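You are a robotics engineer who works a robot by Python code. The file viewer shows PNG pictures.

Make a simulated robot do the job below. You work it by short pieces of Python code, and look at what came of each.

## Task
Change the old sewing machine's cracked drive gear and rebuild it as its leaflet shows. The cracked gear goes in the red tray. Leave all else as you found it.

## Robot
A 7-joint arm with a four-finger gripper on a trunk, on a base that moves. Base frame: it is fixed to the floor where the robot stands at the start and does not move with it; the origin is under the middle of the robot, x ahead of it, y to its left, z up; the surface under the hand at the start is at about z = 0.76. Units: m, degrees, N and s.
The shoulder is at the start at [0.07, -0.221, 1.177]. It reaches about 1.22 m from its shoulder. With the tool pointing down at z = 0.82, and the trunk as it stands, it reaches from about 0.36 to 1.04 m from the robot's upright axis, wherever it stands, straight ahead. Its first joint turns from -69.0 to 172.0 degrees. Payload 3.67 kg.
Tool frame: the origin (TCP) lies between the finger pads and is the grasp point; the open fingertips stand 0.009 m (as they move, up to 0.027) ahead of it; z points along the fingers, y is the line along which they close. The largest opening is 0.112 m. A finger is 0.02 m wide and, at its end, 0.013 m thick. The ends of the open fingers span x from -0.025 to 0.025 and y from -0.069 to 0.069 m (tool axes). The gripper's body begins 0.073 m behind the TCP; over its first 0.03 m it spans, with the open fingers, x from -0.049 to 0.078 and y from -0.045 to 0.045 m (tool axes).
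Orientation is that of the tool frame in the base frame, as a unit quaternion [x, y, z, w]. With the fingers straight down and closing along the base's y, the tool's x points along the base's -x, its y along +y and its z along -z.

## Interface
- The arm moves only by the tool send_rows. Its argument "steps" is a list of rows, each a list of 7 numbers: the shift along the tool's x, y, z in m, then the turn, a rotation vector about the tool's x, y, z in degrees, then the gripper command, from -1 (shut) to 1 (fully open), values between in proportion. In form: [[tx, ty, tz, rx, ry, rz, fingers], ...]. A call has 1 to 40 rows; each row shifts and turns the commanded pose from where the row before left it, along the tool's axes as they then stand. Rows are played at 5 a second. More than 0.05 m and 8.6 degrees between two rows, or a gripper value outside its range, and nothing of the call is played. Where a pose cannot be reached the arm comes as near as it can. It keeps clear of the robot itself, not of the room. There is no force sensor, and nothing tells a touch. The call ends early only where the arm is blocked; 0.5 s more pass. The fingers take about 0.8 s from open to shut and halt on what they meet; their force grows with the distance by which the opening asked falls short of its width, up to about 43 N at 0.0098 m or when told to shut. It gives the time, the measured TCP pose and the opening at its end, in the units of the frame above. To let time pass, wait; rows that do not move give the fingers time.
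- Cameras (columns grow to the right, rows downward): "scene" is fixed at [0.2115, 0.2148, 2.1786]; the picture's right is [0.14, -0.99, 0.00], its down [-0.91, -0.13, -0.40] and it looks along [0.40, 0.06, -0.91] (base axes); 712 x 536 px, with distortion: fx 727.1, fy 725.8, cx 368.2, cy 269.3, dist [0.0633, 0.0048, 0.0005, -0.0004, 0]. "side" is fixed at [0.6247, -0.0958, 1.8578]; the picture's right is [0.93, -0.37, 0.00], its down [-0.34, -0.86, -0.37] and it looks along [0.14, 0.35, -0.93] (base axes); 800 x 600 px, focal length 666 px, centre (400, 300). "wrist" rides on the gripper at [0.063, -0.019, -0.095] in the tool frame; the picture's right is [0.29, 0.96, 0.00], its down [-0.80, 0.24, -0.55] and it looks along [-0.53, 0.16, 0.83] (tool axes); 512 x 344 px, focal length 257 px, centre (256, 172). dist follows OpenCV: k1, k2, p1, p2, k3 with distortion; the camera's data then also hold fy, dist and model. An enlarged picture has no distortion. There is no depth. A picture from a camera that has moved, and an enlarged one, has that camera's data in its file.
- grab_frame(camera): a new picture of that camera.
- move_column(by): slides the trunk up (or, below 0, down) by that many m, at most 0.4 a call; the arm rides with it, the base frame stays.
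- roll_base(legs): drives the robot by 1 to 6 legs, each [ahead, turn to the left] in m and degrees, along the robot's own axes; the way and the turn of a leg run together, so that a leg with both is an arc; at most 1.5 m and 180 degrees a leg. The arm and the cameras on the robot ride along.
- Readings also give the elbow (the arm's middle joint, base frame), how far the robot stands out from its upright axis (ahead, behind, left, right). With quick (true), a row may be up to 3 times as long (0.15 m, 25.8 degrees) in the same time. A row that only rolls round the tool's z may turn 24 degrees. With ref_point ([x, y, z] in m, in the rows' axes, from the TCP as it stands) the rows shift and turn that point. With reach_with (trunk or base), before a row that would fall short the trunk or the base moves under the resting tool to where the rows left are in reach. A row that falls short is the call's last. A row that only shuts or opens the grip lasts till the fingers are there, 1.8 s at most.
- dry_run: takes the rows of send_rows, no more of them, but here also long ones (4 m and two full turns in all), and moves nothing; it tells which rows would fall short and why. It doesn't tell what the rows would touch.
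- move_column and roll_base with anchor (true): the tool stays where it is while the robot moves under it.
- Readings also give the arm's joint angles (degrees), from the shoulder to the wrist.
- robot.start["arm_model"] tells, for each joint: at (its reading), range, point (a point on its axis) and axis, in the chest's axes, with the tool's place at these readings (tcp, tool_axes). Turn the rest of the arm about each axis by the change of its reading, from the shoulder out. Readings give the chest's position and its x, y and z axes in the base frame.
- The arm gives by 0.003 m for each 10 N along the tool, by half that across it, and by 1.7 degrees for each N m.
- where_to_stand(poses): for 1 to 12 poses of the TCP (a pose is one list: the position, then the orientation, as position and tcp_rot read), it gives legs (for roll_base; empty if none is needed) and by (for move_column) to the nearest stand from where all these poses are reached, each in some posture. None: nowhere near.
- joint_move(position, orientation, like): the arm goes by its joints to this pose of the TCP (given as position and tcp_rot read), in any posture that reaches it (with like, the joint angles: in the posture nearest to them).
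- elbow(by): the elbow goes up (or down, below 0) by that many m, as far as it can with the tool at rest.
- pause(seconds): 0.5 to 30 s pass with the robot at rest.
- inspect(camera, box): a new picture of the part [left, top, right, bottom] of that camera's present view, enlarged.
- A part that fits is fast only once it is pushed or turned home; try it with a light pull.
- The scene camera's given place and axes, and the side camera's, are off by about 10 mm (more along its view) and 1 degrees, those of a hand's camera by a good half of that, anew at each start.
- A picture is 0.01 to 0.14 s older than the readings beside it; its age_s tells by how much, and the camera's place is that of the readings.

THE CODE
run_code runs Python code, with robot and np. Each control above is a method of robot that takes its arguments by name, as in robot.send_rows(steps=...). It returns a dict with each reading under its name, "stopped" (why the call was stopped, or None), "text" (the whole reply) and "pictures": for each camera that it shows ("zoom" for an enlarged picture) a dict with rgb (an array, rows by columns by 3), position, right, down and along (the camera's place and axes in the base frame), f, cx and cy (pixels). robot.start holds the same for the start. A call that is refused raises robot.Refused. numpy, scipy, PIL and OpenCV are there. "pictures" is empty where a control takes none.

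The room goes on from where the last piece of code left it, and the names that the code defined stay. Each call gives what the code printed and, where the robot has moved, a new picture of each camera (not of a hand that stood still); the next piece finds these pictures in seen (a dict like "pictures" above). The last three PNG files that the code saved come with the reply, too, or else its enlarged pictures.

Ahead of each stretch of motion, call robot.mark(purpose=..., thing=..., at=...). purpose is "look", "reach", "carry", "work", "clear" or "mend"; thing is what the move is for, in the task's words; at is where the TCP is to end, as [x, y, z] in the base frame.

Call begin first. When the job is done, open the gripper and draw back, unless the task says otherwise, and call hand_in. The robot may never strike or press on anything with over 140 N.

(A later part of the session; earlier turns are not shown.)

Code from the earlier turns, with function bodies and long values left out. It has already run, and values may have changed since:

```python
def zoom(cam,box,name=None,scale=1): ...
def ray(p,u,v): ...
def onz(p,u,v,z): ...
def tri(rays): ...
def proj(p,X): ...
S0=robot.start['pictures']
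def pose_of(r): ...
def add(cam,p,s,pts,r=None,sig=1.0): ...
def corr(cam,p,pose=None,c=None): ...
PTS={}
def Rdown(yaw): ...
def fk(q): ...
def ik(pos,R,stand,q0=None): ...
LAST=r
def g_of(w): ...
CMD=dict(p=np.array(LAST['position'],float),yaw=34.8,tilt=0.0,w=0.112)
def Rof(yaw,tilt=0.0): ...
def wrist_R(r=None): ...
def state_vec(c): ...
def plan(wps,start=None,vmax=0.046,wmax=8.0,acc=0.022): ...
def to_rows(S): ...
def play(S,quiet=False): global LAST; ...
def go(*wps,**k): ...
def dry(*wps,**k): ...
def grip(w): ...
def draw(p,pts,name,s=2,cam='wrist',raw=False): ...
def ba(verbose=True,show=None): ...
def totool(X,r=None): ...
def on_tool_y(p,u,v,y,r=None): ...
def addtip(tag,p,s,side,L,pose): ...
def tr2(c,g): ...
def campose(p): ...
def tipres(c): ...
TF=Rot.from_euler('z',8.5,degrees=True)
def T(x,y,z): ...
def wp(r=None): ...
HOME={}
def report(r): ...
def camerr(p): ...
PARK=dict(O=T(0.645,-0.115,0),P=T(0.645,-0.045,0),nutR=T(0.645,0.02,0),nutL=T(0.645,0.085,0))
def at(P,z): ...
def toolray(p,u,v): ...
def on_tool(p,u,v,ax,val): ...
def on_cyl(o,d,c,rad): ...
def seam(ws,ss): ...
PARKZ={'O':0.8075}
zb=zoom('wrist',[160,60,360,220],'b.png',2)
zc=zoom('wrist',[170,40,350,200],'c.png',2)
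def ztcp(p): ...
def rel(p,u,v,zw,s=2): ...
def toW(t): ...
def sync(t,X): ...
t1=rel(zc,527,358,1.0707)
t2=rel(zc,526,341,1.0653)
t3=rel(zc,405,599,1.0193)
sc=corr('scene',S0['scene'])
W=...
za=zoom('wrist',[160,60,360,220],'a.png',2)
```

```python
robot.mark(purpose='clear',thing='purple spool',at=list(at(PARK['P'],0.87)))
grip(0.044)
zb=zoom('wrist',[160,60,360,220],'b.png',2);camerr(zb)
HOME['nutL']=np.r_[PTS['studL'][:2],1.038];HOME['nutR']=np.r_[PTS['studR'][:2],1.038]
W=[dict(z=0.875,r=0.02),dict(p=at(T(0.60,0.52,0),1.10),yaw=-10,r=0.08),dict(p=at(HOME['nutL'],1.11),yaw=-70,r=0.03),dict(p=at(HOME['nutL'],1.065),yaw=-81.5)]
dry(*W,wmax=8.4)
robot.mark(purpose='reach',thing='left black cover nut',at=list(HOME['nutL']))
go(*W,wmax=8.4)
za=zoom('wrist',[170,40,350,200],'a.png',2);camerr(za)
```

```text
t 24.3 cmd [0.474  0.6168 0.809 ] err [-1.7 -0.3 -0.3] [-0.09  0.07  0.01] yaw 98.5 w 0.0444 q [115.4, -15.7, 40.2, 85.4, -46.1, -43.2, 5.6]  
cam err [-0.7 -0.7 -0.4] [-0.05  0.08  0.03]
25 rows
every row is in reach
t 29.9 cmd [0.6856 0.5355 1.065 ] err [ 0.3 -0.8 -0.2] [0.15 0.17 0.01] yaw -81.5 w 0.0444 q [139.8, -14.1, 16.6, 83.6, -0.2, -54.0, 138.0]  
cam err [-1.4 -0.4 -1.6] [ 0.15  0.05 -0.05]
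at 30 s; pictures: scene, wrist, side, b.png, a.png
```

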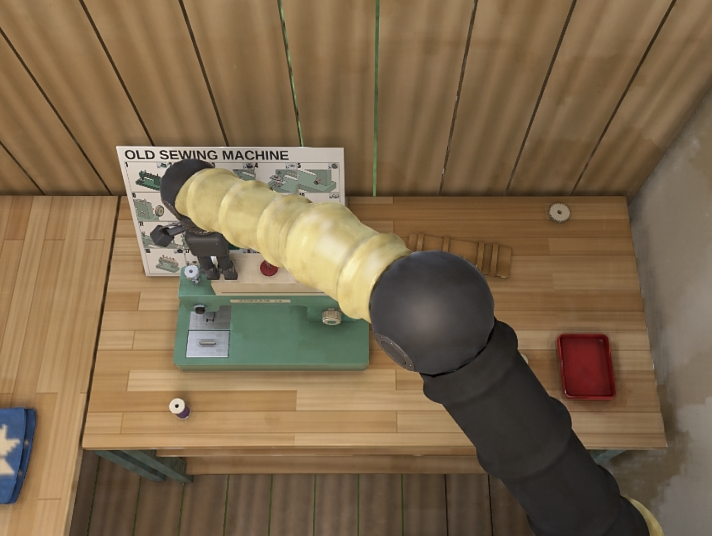

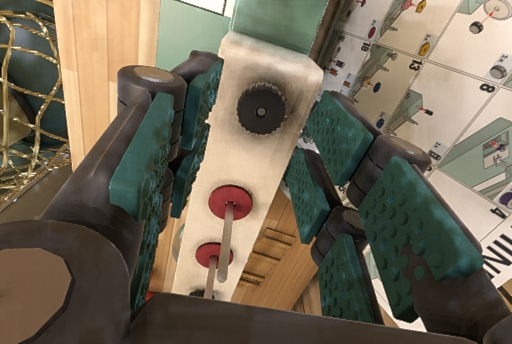

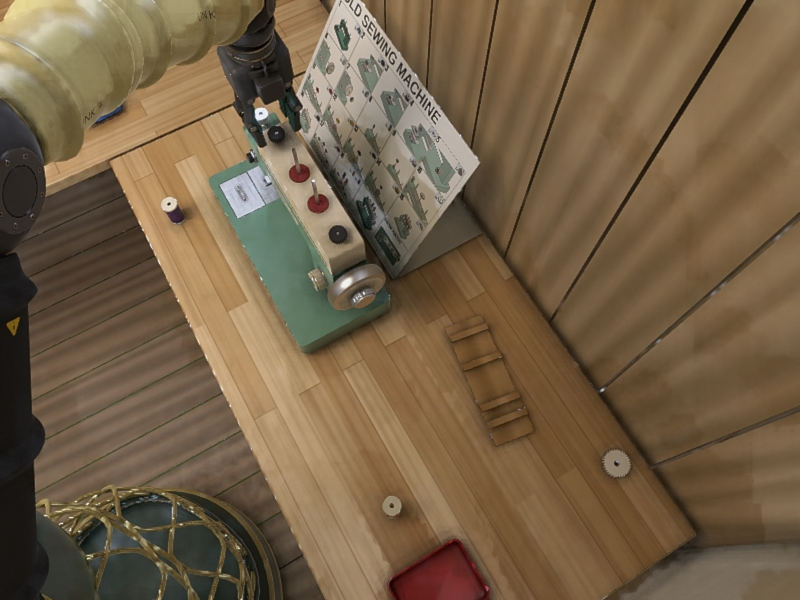

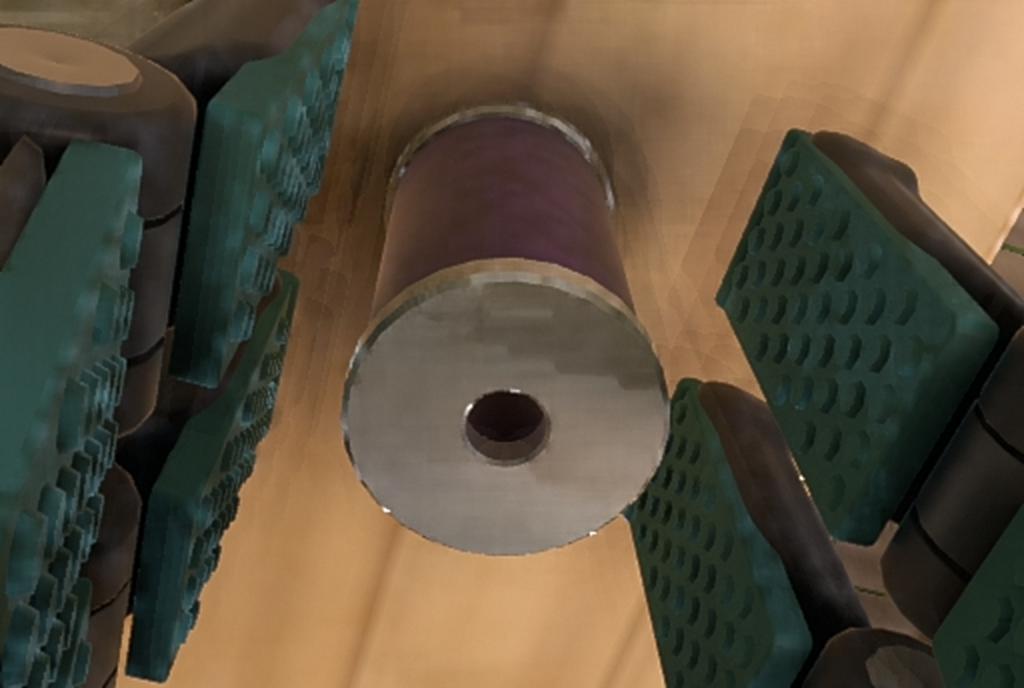

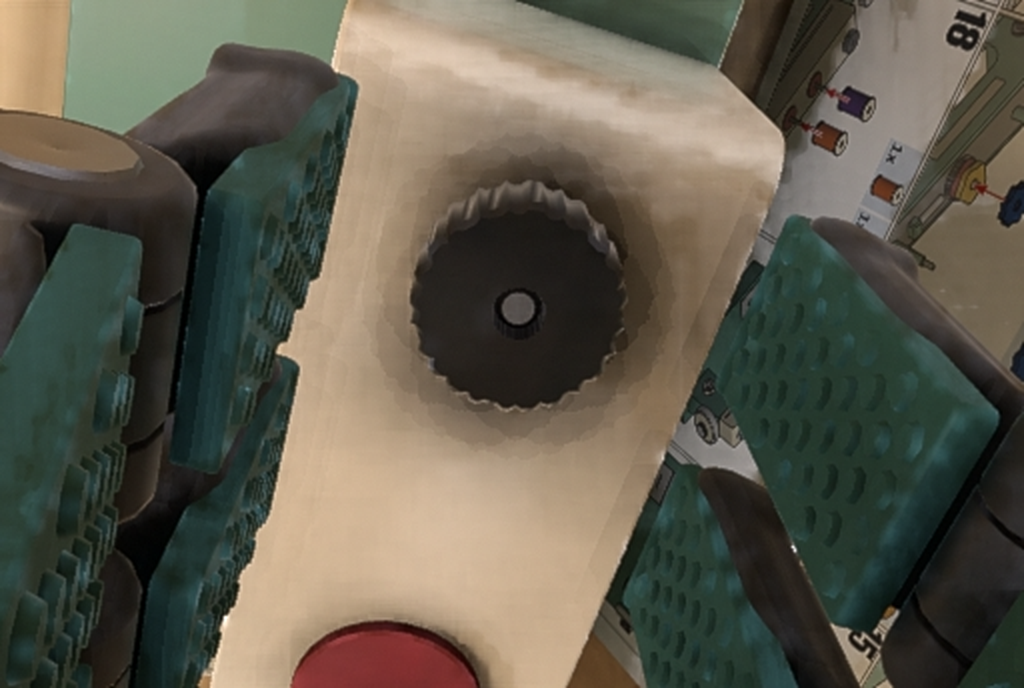

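```python
t1=rel(za,518,307,1.0193);t2=rel(za,518,313,1.0211);print(t1,t2)
sync(t1,PTS['studL'])
go(dict(p=at(HOME['nutL'],1.0385),yaw=-100,w=0.038,v=0.015))
grip(0.0)
za=zoom('wrist',[200,70,320,170],'a.png',2);camerr(za)
zb=zoom('side',[240,90,320,160],'b.png',1.2)
```

```text
[0.0013 0.0011 0.0449] [0.0012 0.0011 0.0431]
sync shift mm [-0.9 -1.5  0. ]
t 32.4 cmd [0.6856 0.5355 1.0385] err [-1.1  0.8 -0.8] [ 0.06 -0.25  0.18] yaw -100.0 w 0.0375 q [138.4, -15.9, 15.0, 83.8, 1.7, -52.0, 155.3]  
t 33.0 cmd [0.6856 0.5355 1.0385] err [-0.5 -0.  -0.7] [ 0.05 -0.41  0.18] yaw -100.0 w 0.0239 q [138.5, -15.9, 15.0, 83.9, 1.6, -52.0, 155.2]  
cam err [-0.2 -0.8 -0.2] [-0.02 -0.31  0.1 ]
at 33 s; pictures: scene, wrist, side, a.png, b.png
```

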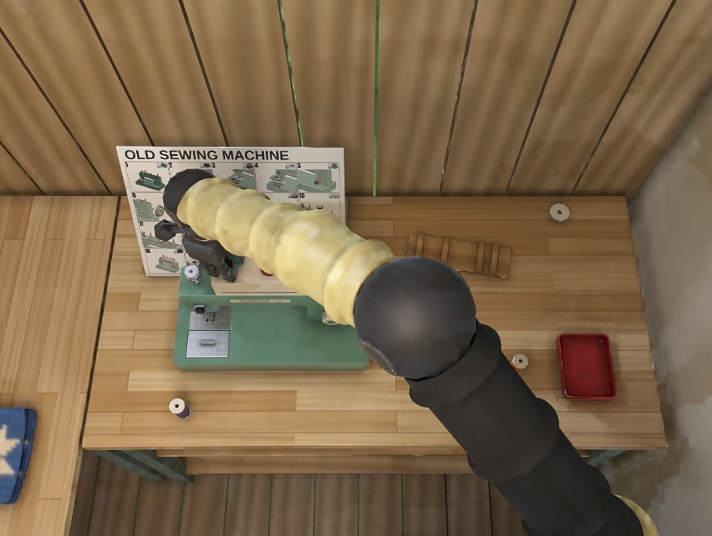

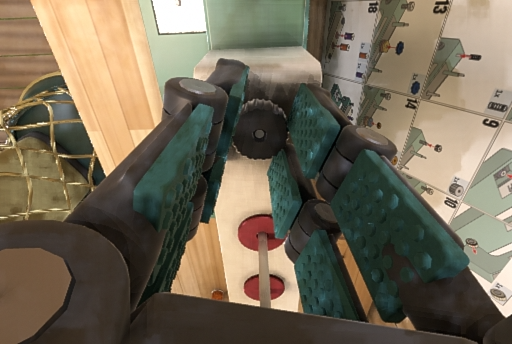

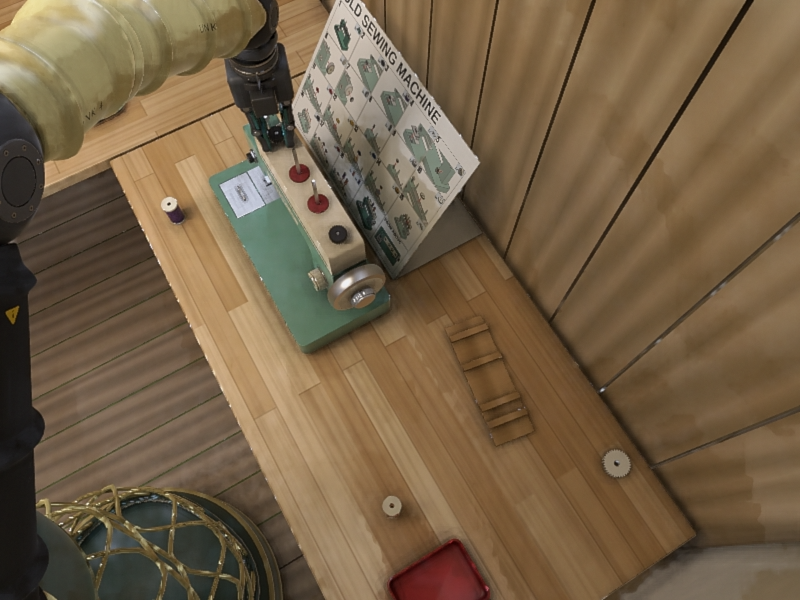

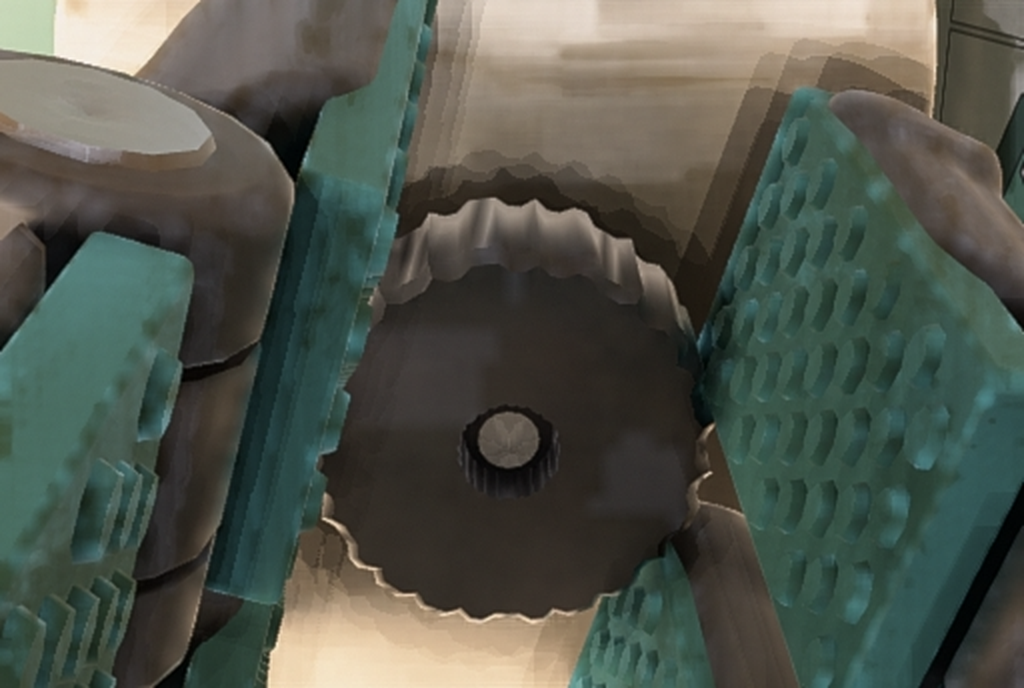

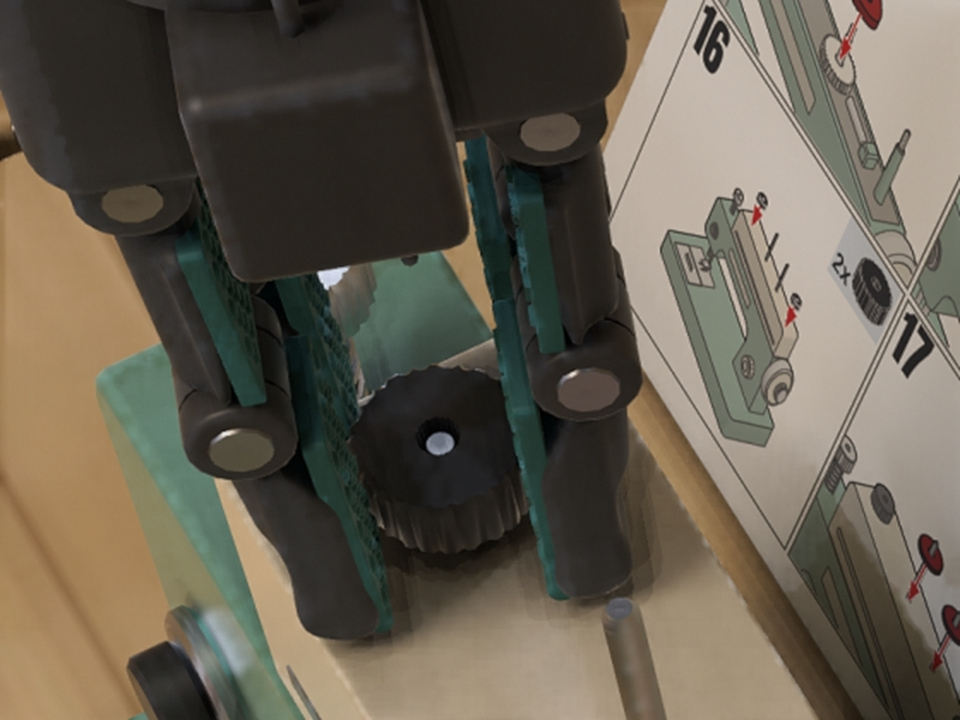

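```python
def roll(dyaw,step=22.0,quiet=False):
    n=max(2,int(np.ceil(abs(dyaw)/step+1.0)))
    while True:
        w=np.ones(n);w[0]=0.45;w[-1]=0.45
        d=w/w.sum()*dyaw
        if abs(d).max()<=step:break
        n+=1
    s=state_vec(CMD);S=[s.copy()]
    for a in d: s[3]+=a;S.append(s.copy())
    rows=[[0.,0.,0.,0.,0.,float(-a),g_of(CMD['w'])] for a in d]
    global LAST
    r=robot.send_rows(steps=rows);LAST=r;CMD['yaw']=S[-1][3];report(r)
    if r['stopped']: print(r['text']);raise RuntimeError('stopped')
    return r
print(to_rows(np.array([state_vec(CMD),state_vec(CMD)+[0,0,0,5,0,0]])))
robot.mark(purpose='work',thing='left black cover nut',at=list(HOME['nutL']))
roll(180)
za=zoom('wrist',[200,70,320,170],'a.png',2);camerr(za)
zb=zoom('side',[240,90,320,160],'b.png',1.2)
```

```text
[[0.0, 0.0, 0.0, 0.0, 0.0, -4.999999999999992, -1.0]]
t 35.5 cmd [0.6856 0.5355 1.0385] err [-0.5 -0.1 -0.3] [-0.03 -0.32  0.34] yaw 80.0 w 0.023 q [123.8, 8.0, 48.5, 83.8, -48.6, -64.6, 7.7]  
cam err [ 0.8 -1.6  0.4] [-0.08 -0.27  0.23]
at 35 s; pictures: scene, wrist, side, a.png, b.png
```

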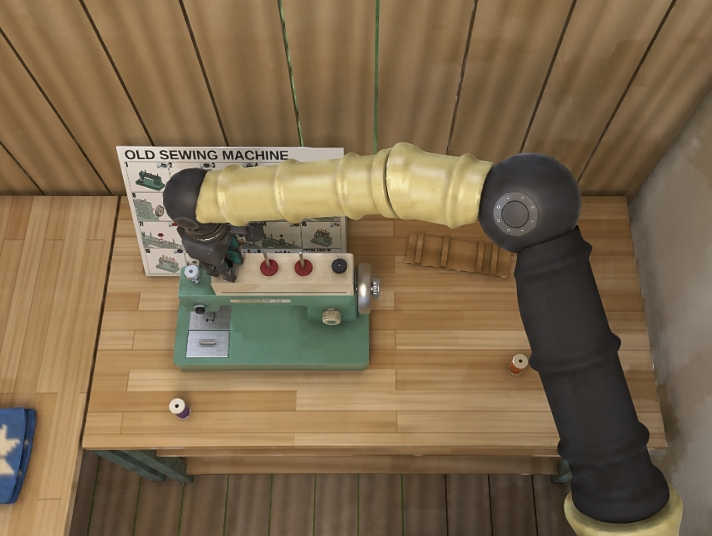

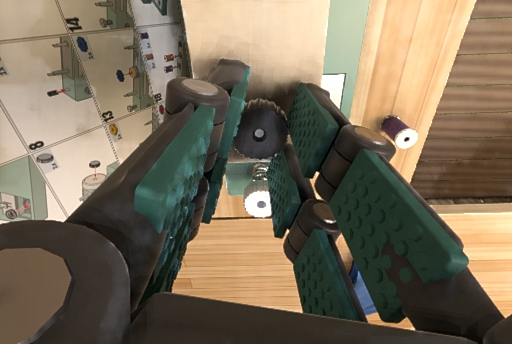

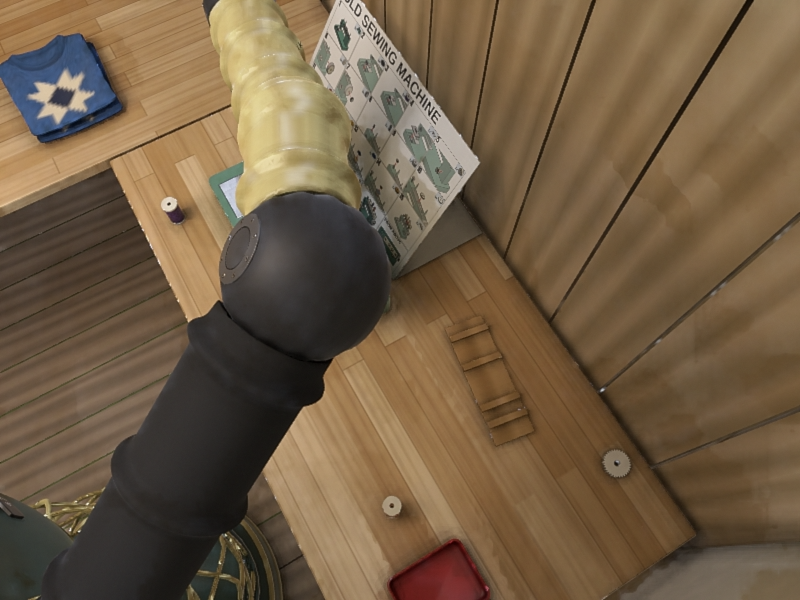

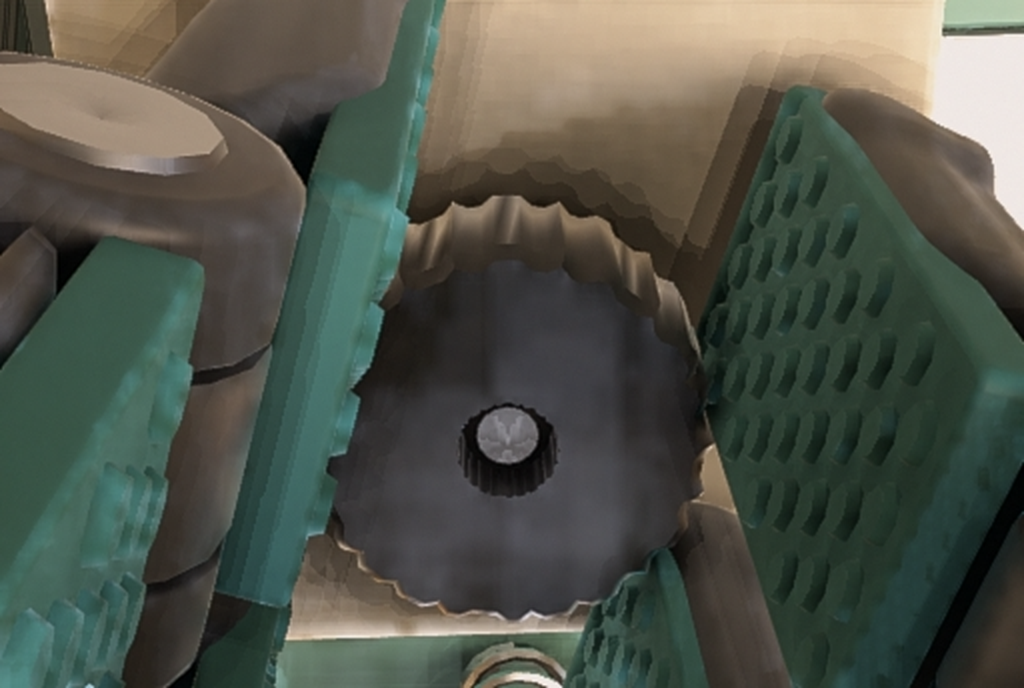

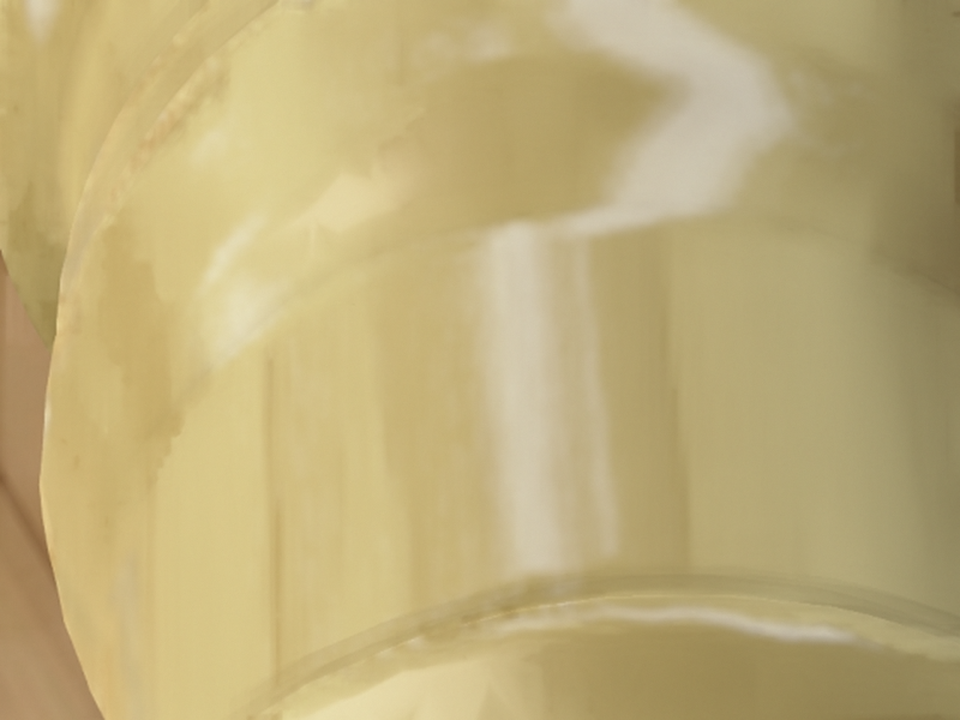

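```python
def roll(dyaw,dz=0.0,step=22.0,w=None):
    """pure rolls; a shift dz is made in a first, small turning row"""
    global LAST
    if w is not None: CMD['w']=w
    g=g_of(CMD['w']);sg=np.sign(dyaw);first=sg*min(8.0,abs(dyaw)/3)
    rest=dyaw-first;n=1
    while True:
        k=np.ones(n);k[-1]=0.5 if n>1 else 1;d=k/k.sum()*rest
        if abs(d).max()<=step:break
        n+=1
    rows=[[0.,0.,float(-dz),0.,0.,float(-first),g]]+[[0.,0.,0.,0.,0.,float(-a),g] for a in d]
    r=robot.send_rows(steps=rows);LAST=r;CMD['yaw']+=dyaw;CMD['p'][2]+=dz;report(r)
    if r['stopped']: print(r['text']);raise RuntimeError('stopped')
    return r
roll(145,dz=0.004)
za=zoom('wrist',[200,70,320,170],'a.png',2);camerr(za)
```

```text
t 37.6 cmd [0.6856 0.5355 1.0425] err [ 1.   0.6 -2.3] [-0.06 -0.15  0.03] yaw 225.0 w 0.023 q [110.8, 15.7, 68.9, 83.8, -68.2, -78.2, -128.3]  
cam err [-0.   0.2 -3.8] [-0.06 -0.2   0.07]
at 38 s; pictures: scene, wrist, side, a.png
```

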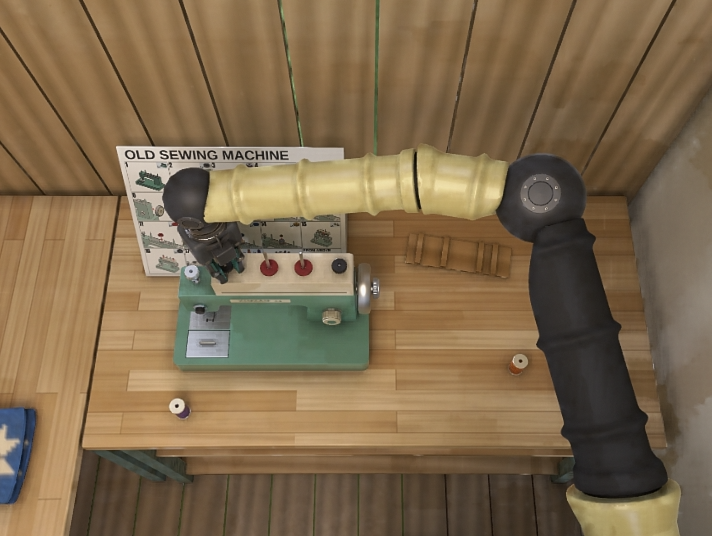

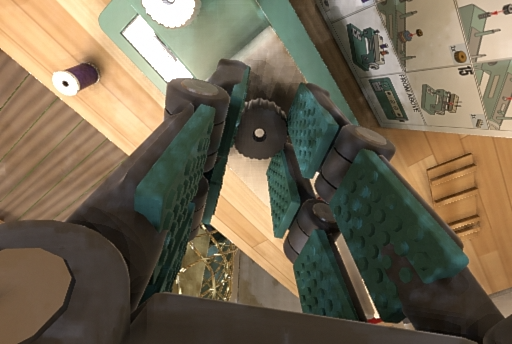

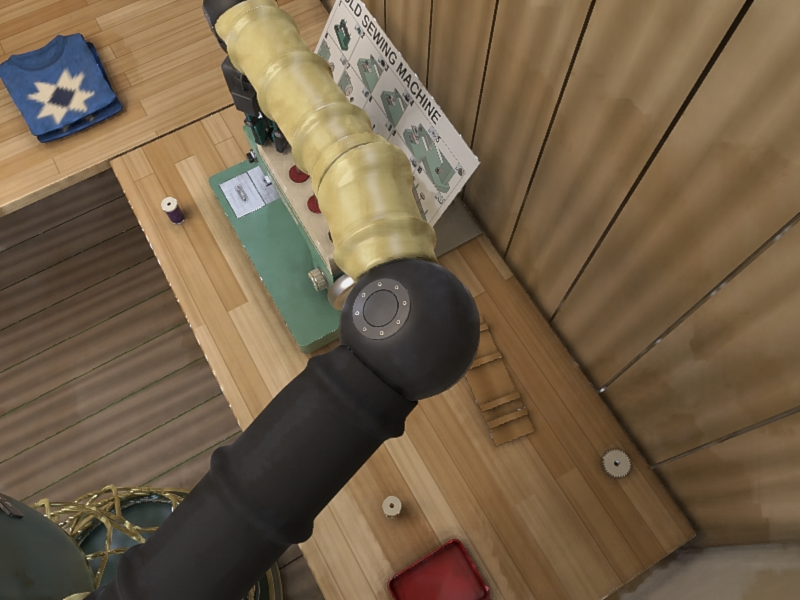

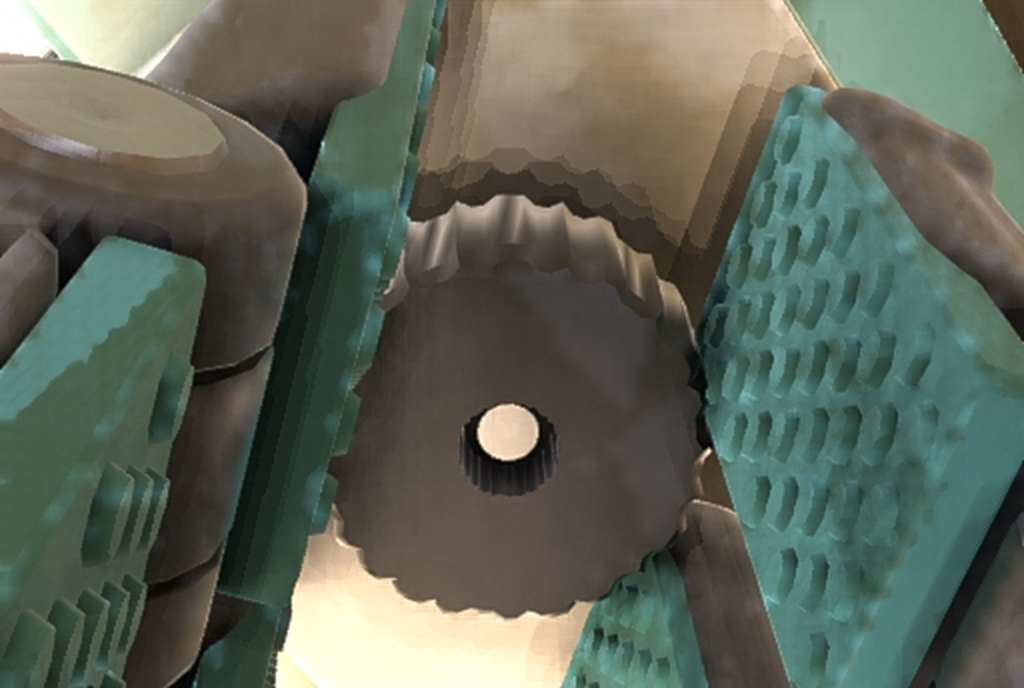

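```python
print(LAST['elbow'])
print(robot.dry_run(steps=[[0,0,0,0,0,-10,-1]]*7)['text'])
```

```text
[0.7055, 0.0629, 1.3466]
would fall short: row 6, 7 (row 6: joint 7 at its end (1 is at the shoulder); short by 0.0 m and 12.0 degrees; another posture of the arm reaches the last pose; with reach_with the robot looks for a place from which the rows are in reach)
at 38 s; pictures: scene, wrist, side
```

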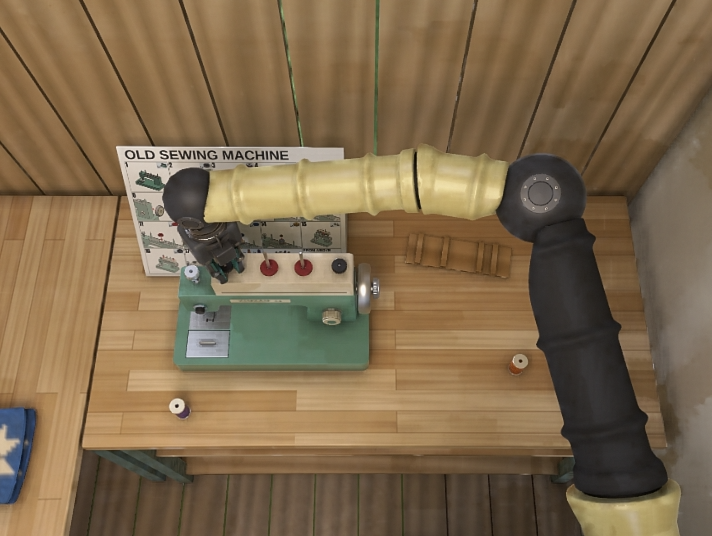

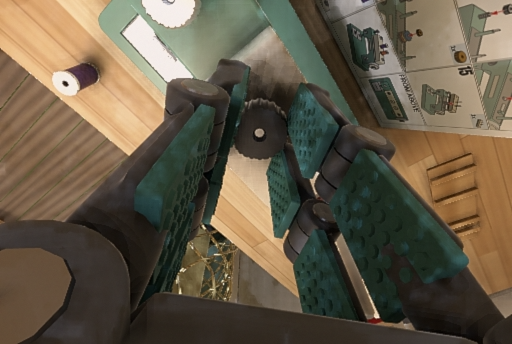

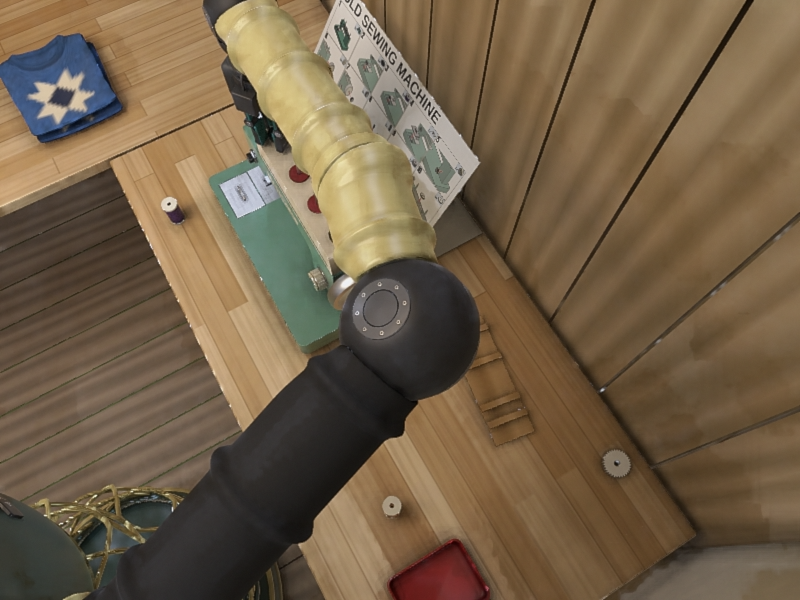

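```python
roll(46)
za=zoom('wrist',[200,70,320,170],'a.png',2);camerr(za);print(LAST['elbow'])
```

```text
t 38.7 cmd [0.6856 0.5355 1.0425] err [ 1.   0.6 -2.1] [-0.24 -0.25 -0.11] yaw 271.0 w 0.023 q [106.2, 17.2, 76.1, 83.8, -73.8, -83.2, -172.4]  
cam err [ 0.3 -0.5 -3.5] [-0.18 -0.23 -0.05]
[0.7179, 0.0588, 1.3079]
at 39 s; pictures: scene, wrist, side, a.png
```

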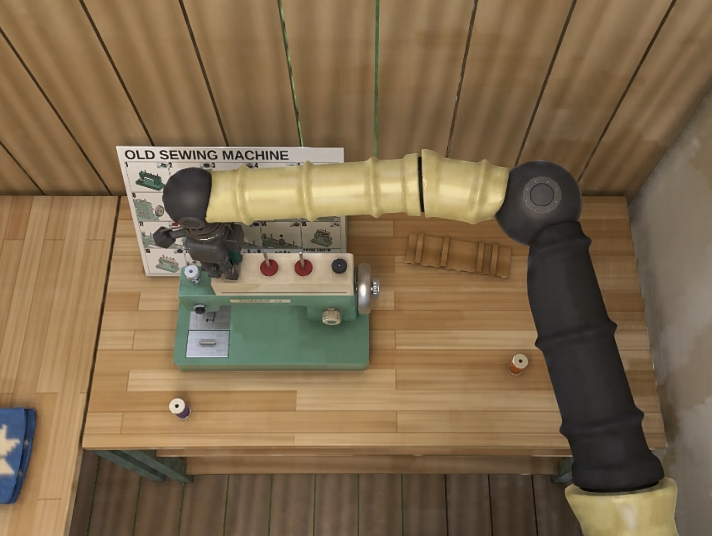

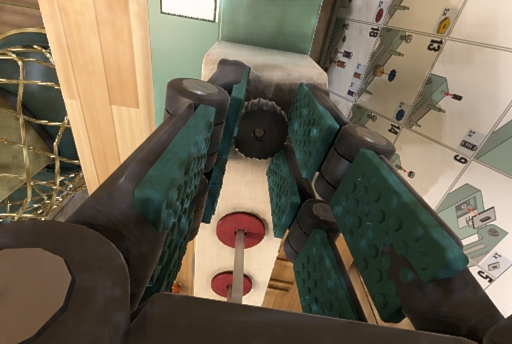

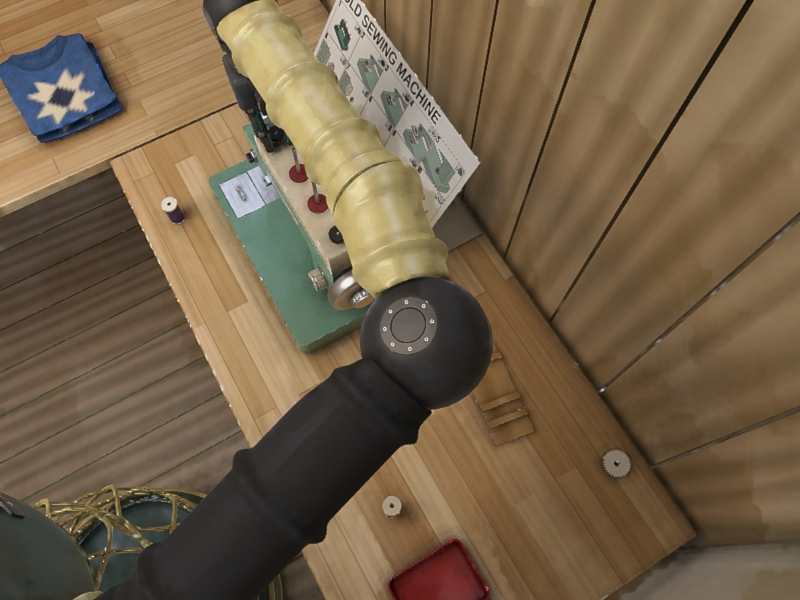

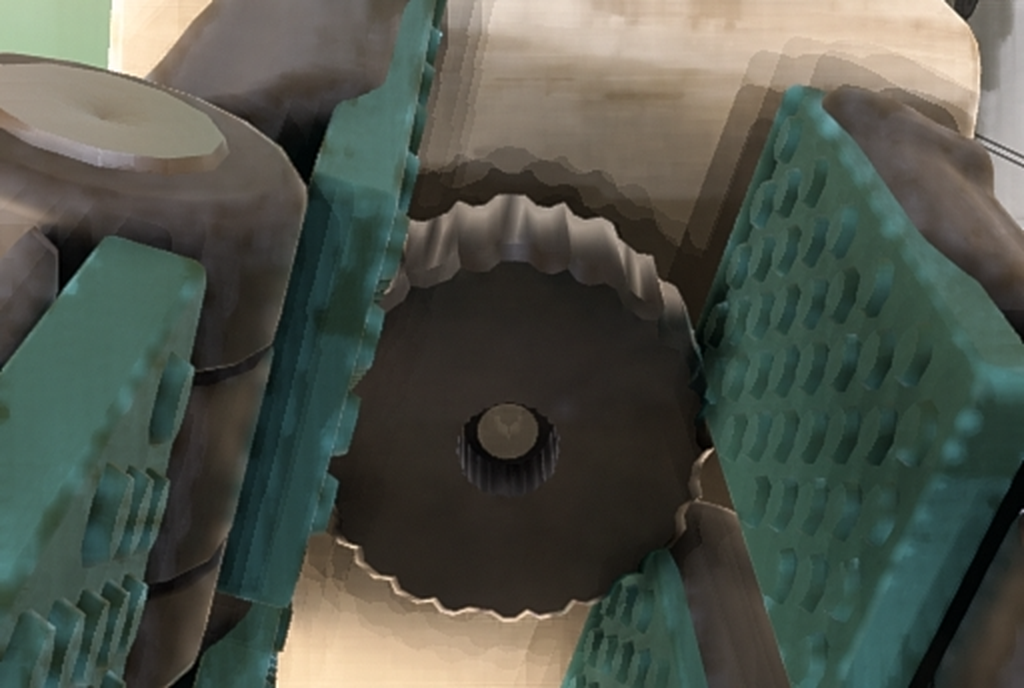

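```python
def stepw(w,dz=0.0):
    s=state_vec(CMD);e=s.copy();e[5]=w;e[2]+=dz;return play(np.array([s,e]))
stepw(0.036,-0.0028)
roll(-361,step=23.5)
za=zoom('wrist',[200,70,320,170],'a.png',2);camerr(za)
grip(0.0)
roll(100,dz=0.004)
zb=zoom('wrist',[200,70,320,170],'b.png',2);camerr(zb)
```

```text
t 39.5 cmd [0.6856 0.5355 1.0397] err [ 0.8  1.4 -0.8] [-0.24 -0.25 -0.03] yaw 271.0 w 0.0361 q [105.3, 17.3, 77.0, 83.7, -74.6, -83.7, -172.3]  
t 43.3 cmd [0.6856 0.5355 1.0397] err [ 0.7  1.3 -1.2] [-0.16  0.16 -0.32] yaw -90.0 w 0.0361 q [134.8, -6.7, 26.1, 83.6, -17.3, -53.9, 158.8]  
cam err [-0.7  1.  -1.9] [-0.22 -0.09 -0.34]
t 44.3 cmd [0.6856 0.5355 1.0397] err [-0.6  1.5 -1.3] [-0.24 -0.08  0.16] yaw -90.0 w 0.0233 q [134.7, -6.7, 26.1, 83.6, -17.6, -53.9, 158.4]  
t 45.9 cmd [0.6856 0.5355 1.0437] err [-0.8  1.2 -4.9] [-0.21 -0.25 -0.24] yaw 10.0 w 0.0233 q [125.7, 6.1, 45.1, 83.8, -44.8, -62.7, 76.3]  
cam err [ 0.3  0.2 -4.9] [-0.34 -0.25 -0.41]
at 46 s; pictures: scene, wrist, side, a.png, b.png
```

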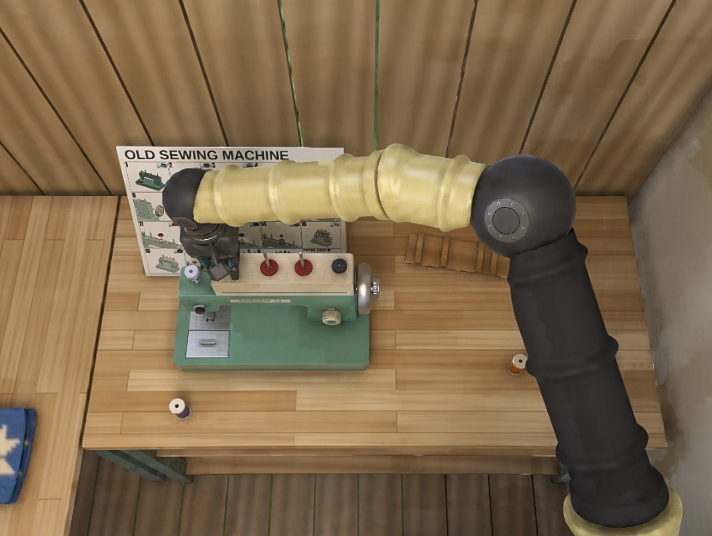

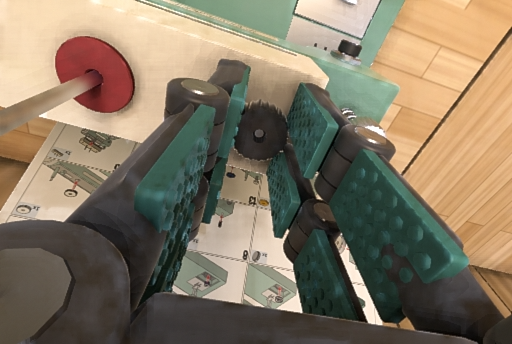

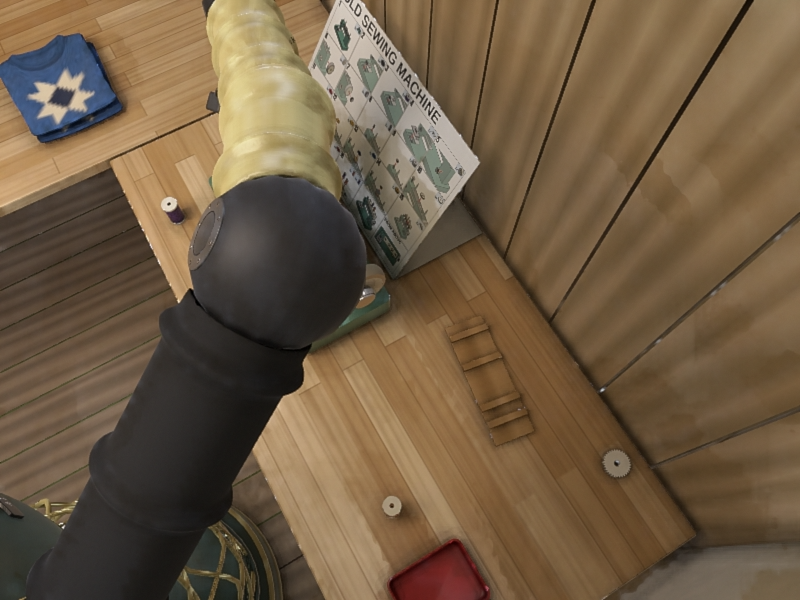

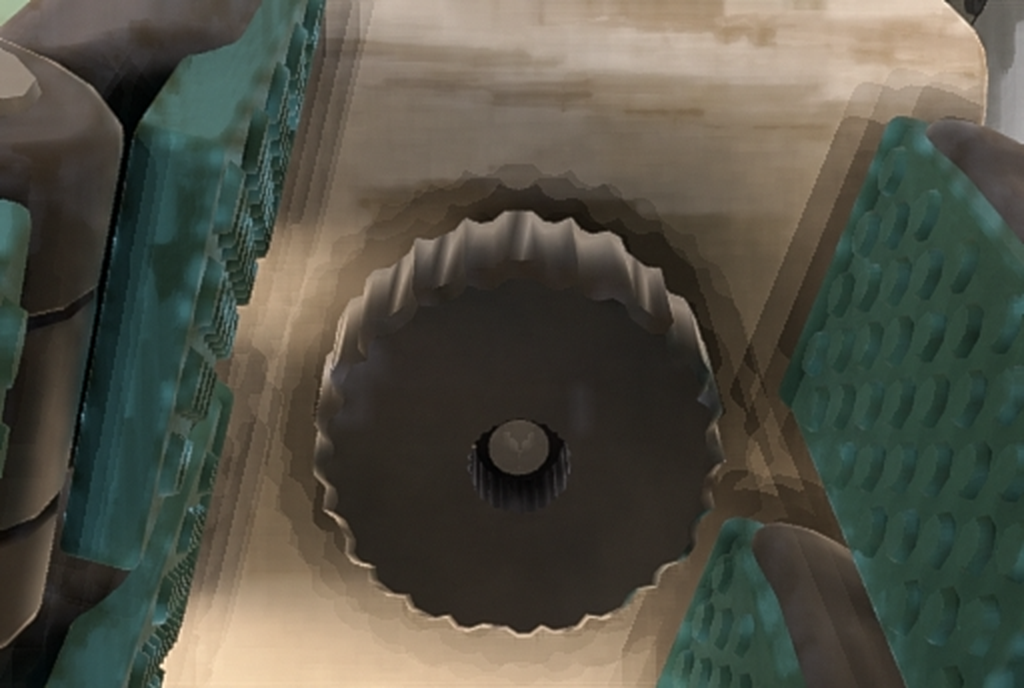

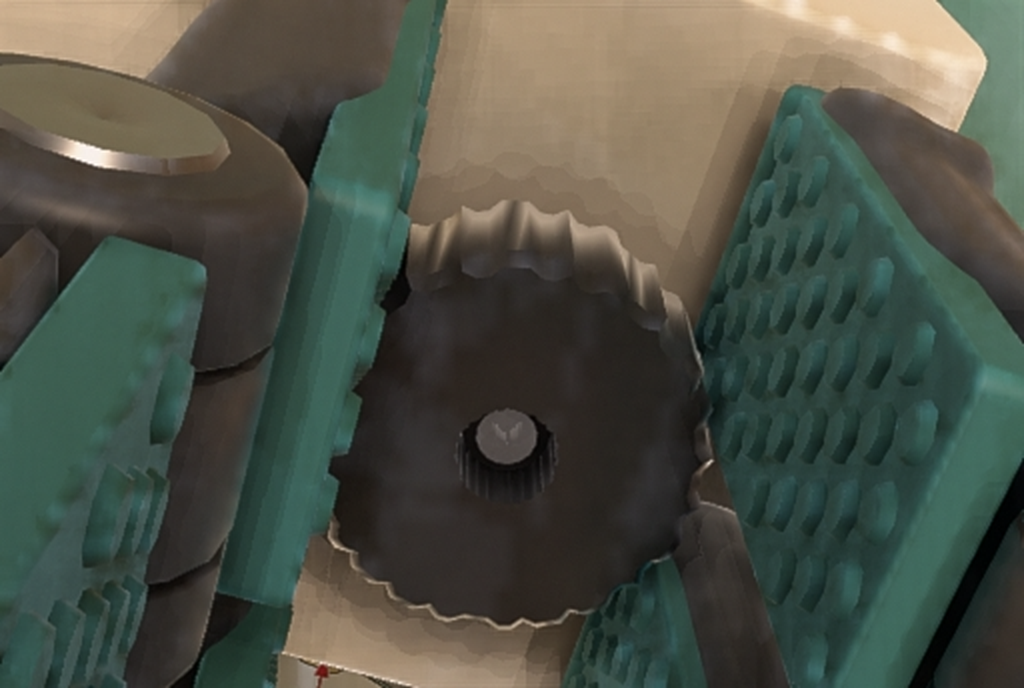

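```python
roll(95)
zb=zoom('wrist',[200,70,320,170],'b.png',2);camerr(zb)
```

```text
t 47.4 cmd [0.6856 0.5355 1.0437] err [ 1.1  1.1 -4.4] [-0.23 -0.11  0.11] yaw 105.0 w 0.0224 q [116.8, 13.0, 60.1, 83.8, -60.2, -72.3, -11.4]  
cam err [-0.4  0.2 -4.1] [-0.24 -0.19  0.06]
at 47 s; pictures: scene, wrist, side, b.png
```

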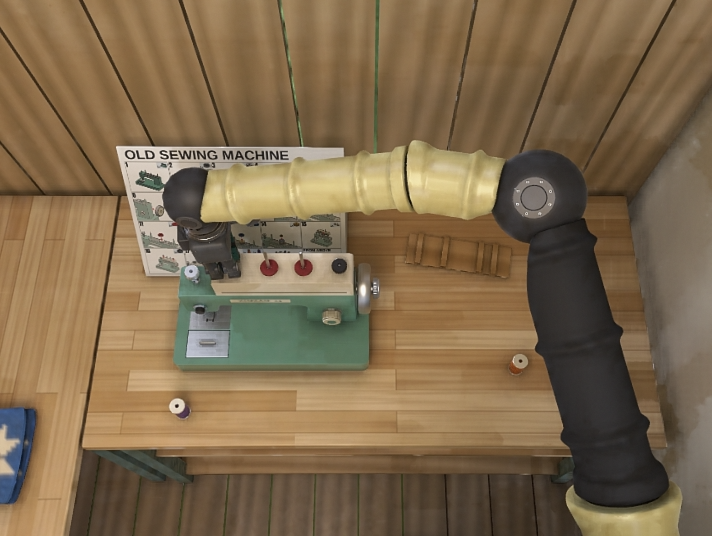

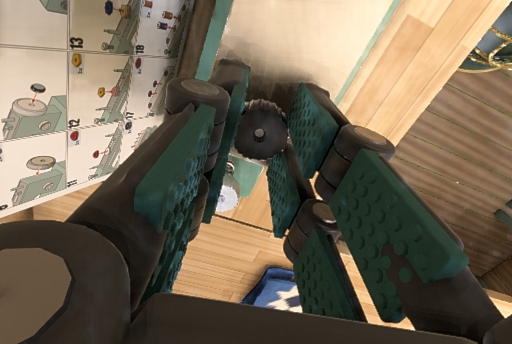

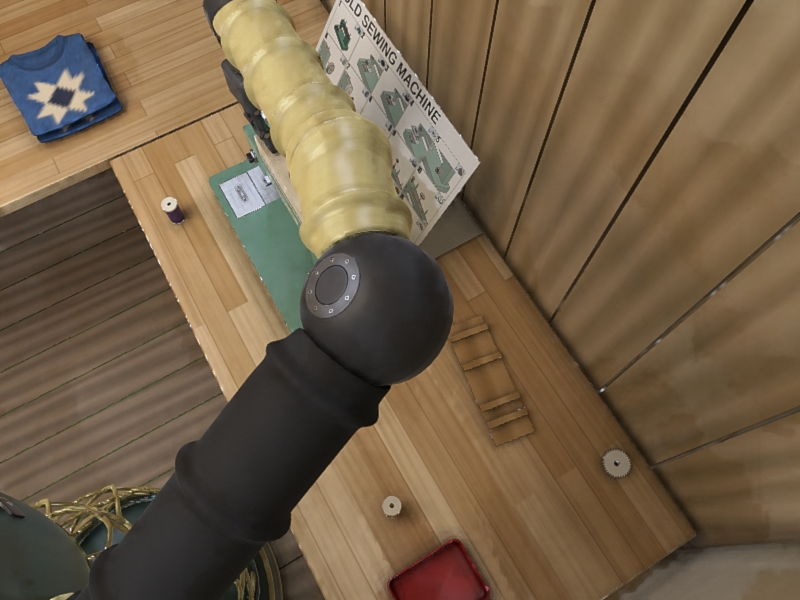

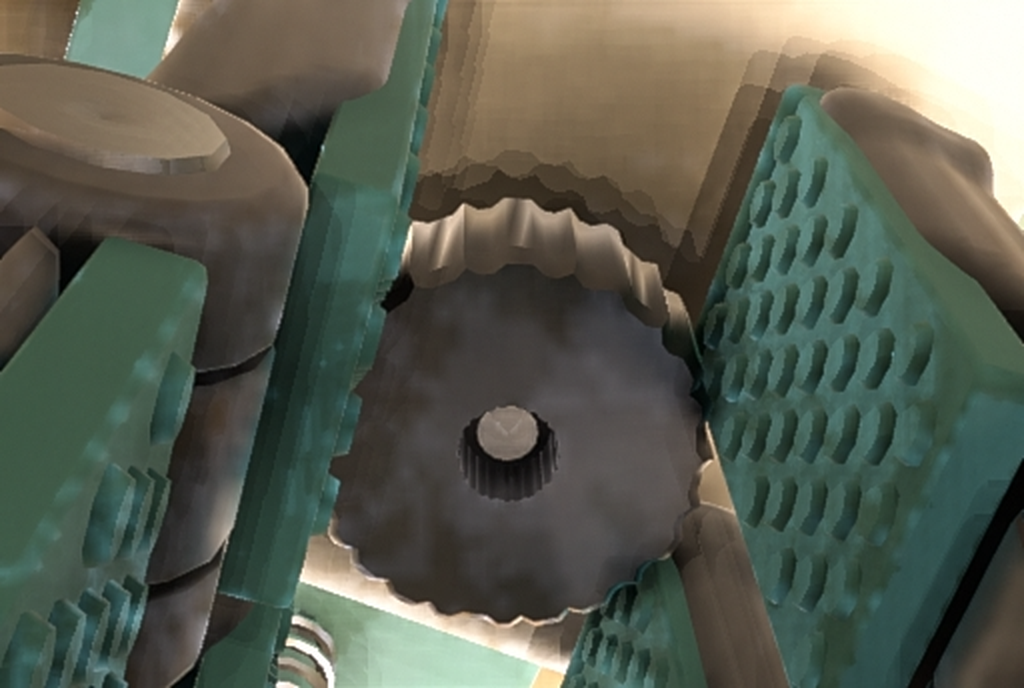

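```python
roll(160)
zb=zoom('wrist',[200,70,320,170],'b.png',2);camerr(zb);print(LAST['elbow'])
```

```text
t 49.5 cmd [0.6856 0.5355 1.0437] err [-0.5  1.4 -3.9] [-0.1  -0.4   0.06] yaw 265.0 w 0.0224 q [106.1, 17.1, 76.3, 83.7, -73.9, -83.5, -166.4]  
cam err [ 0.6  0.5 -3.9] [-0.22 -0.36 -0.02]
[0.7179, 0.0579, 1.3053]
at 49 s; pictures: scene, wrist, side, b.png
```

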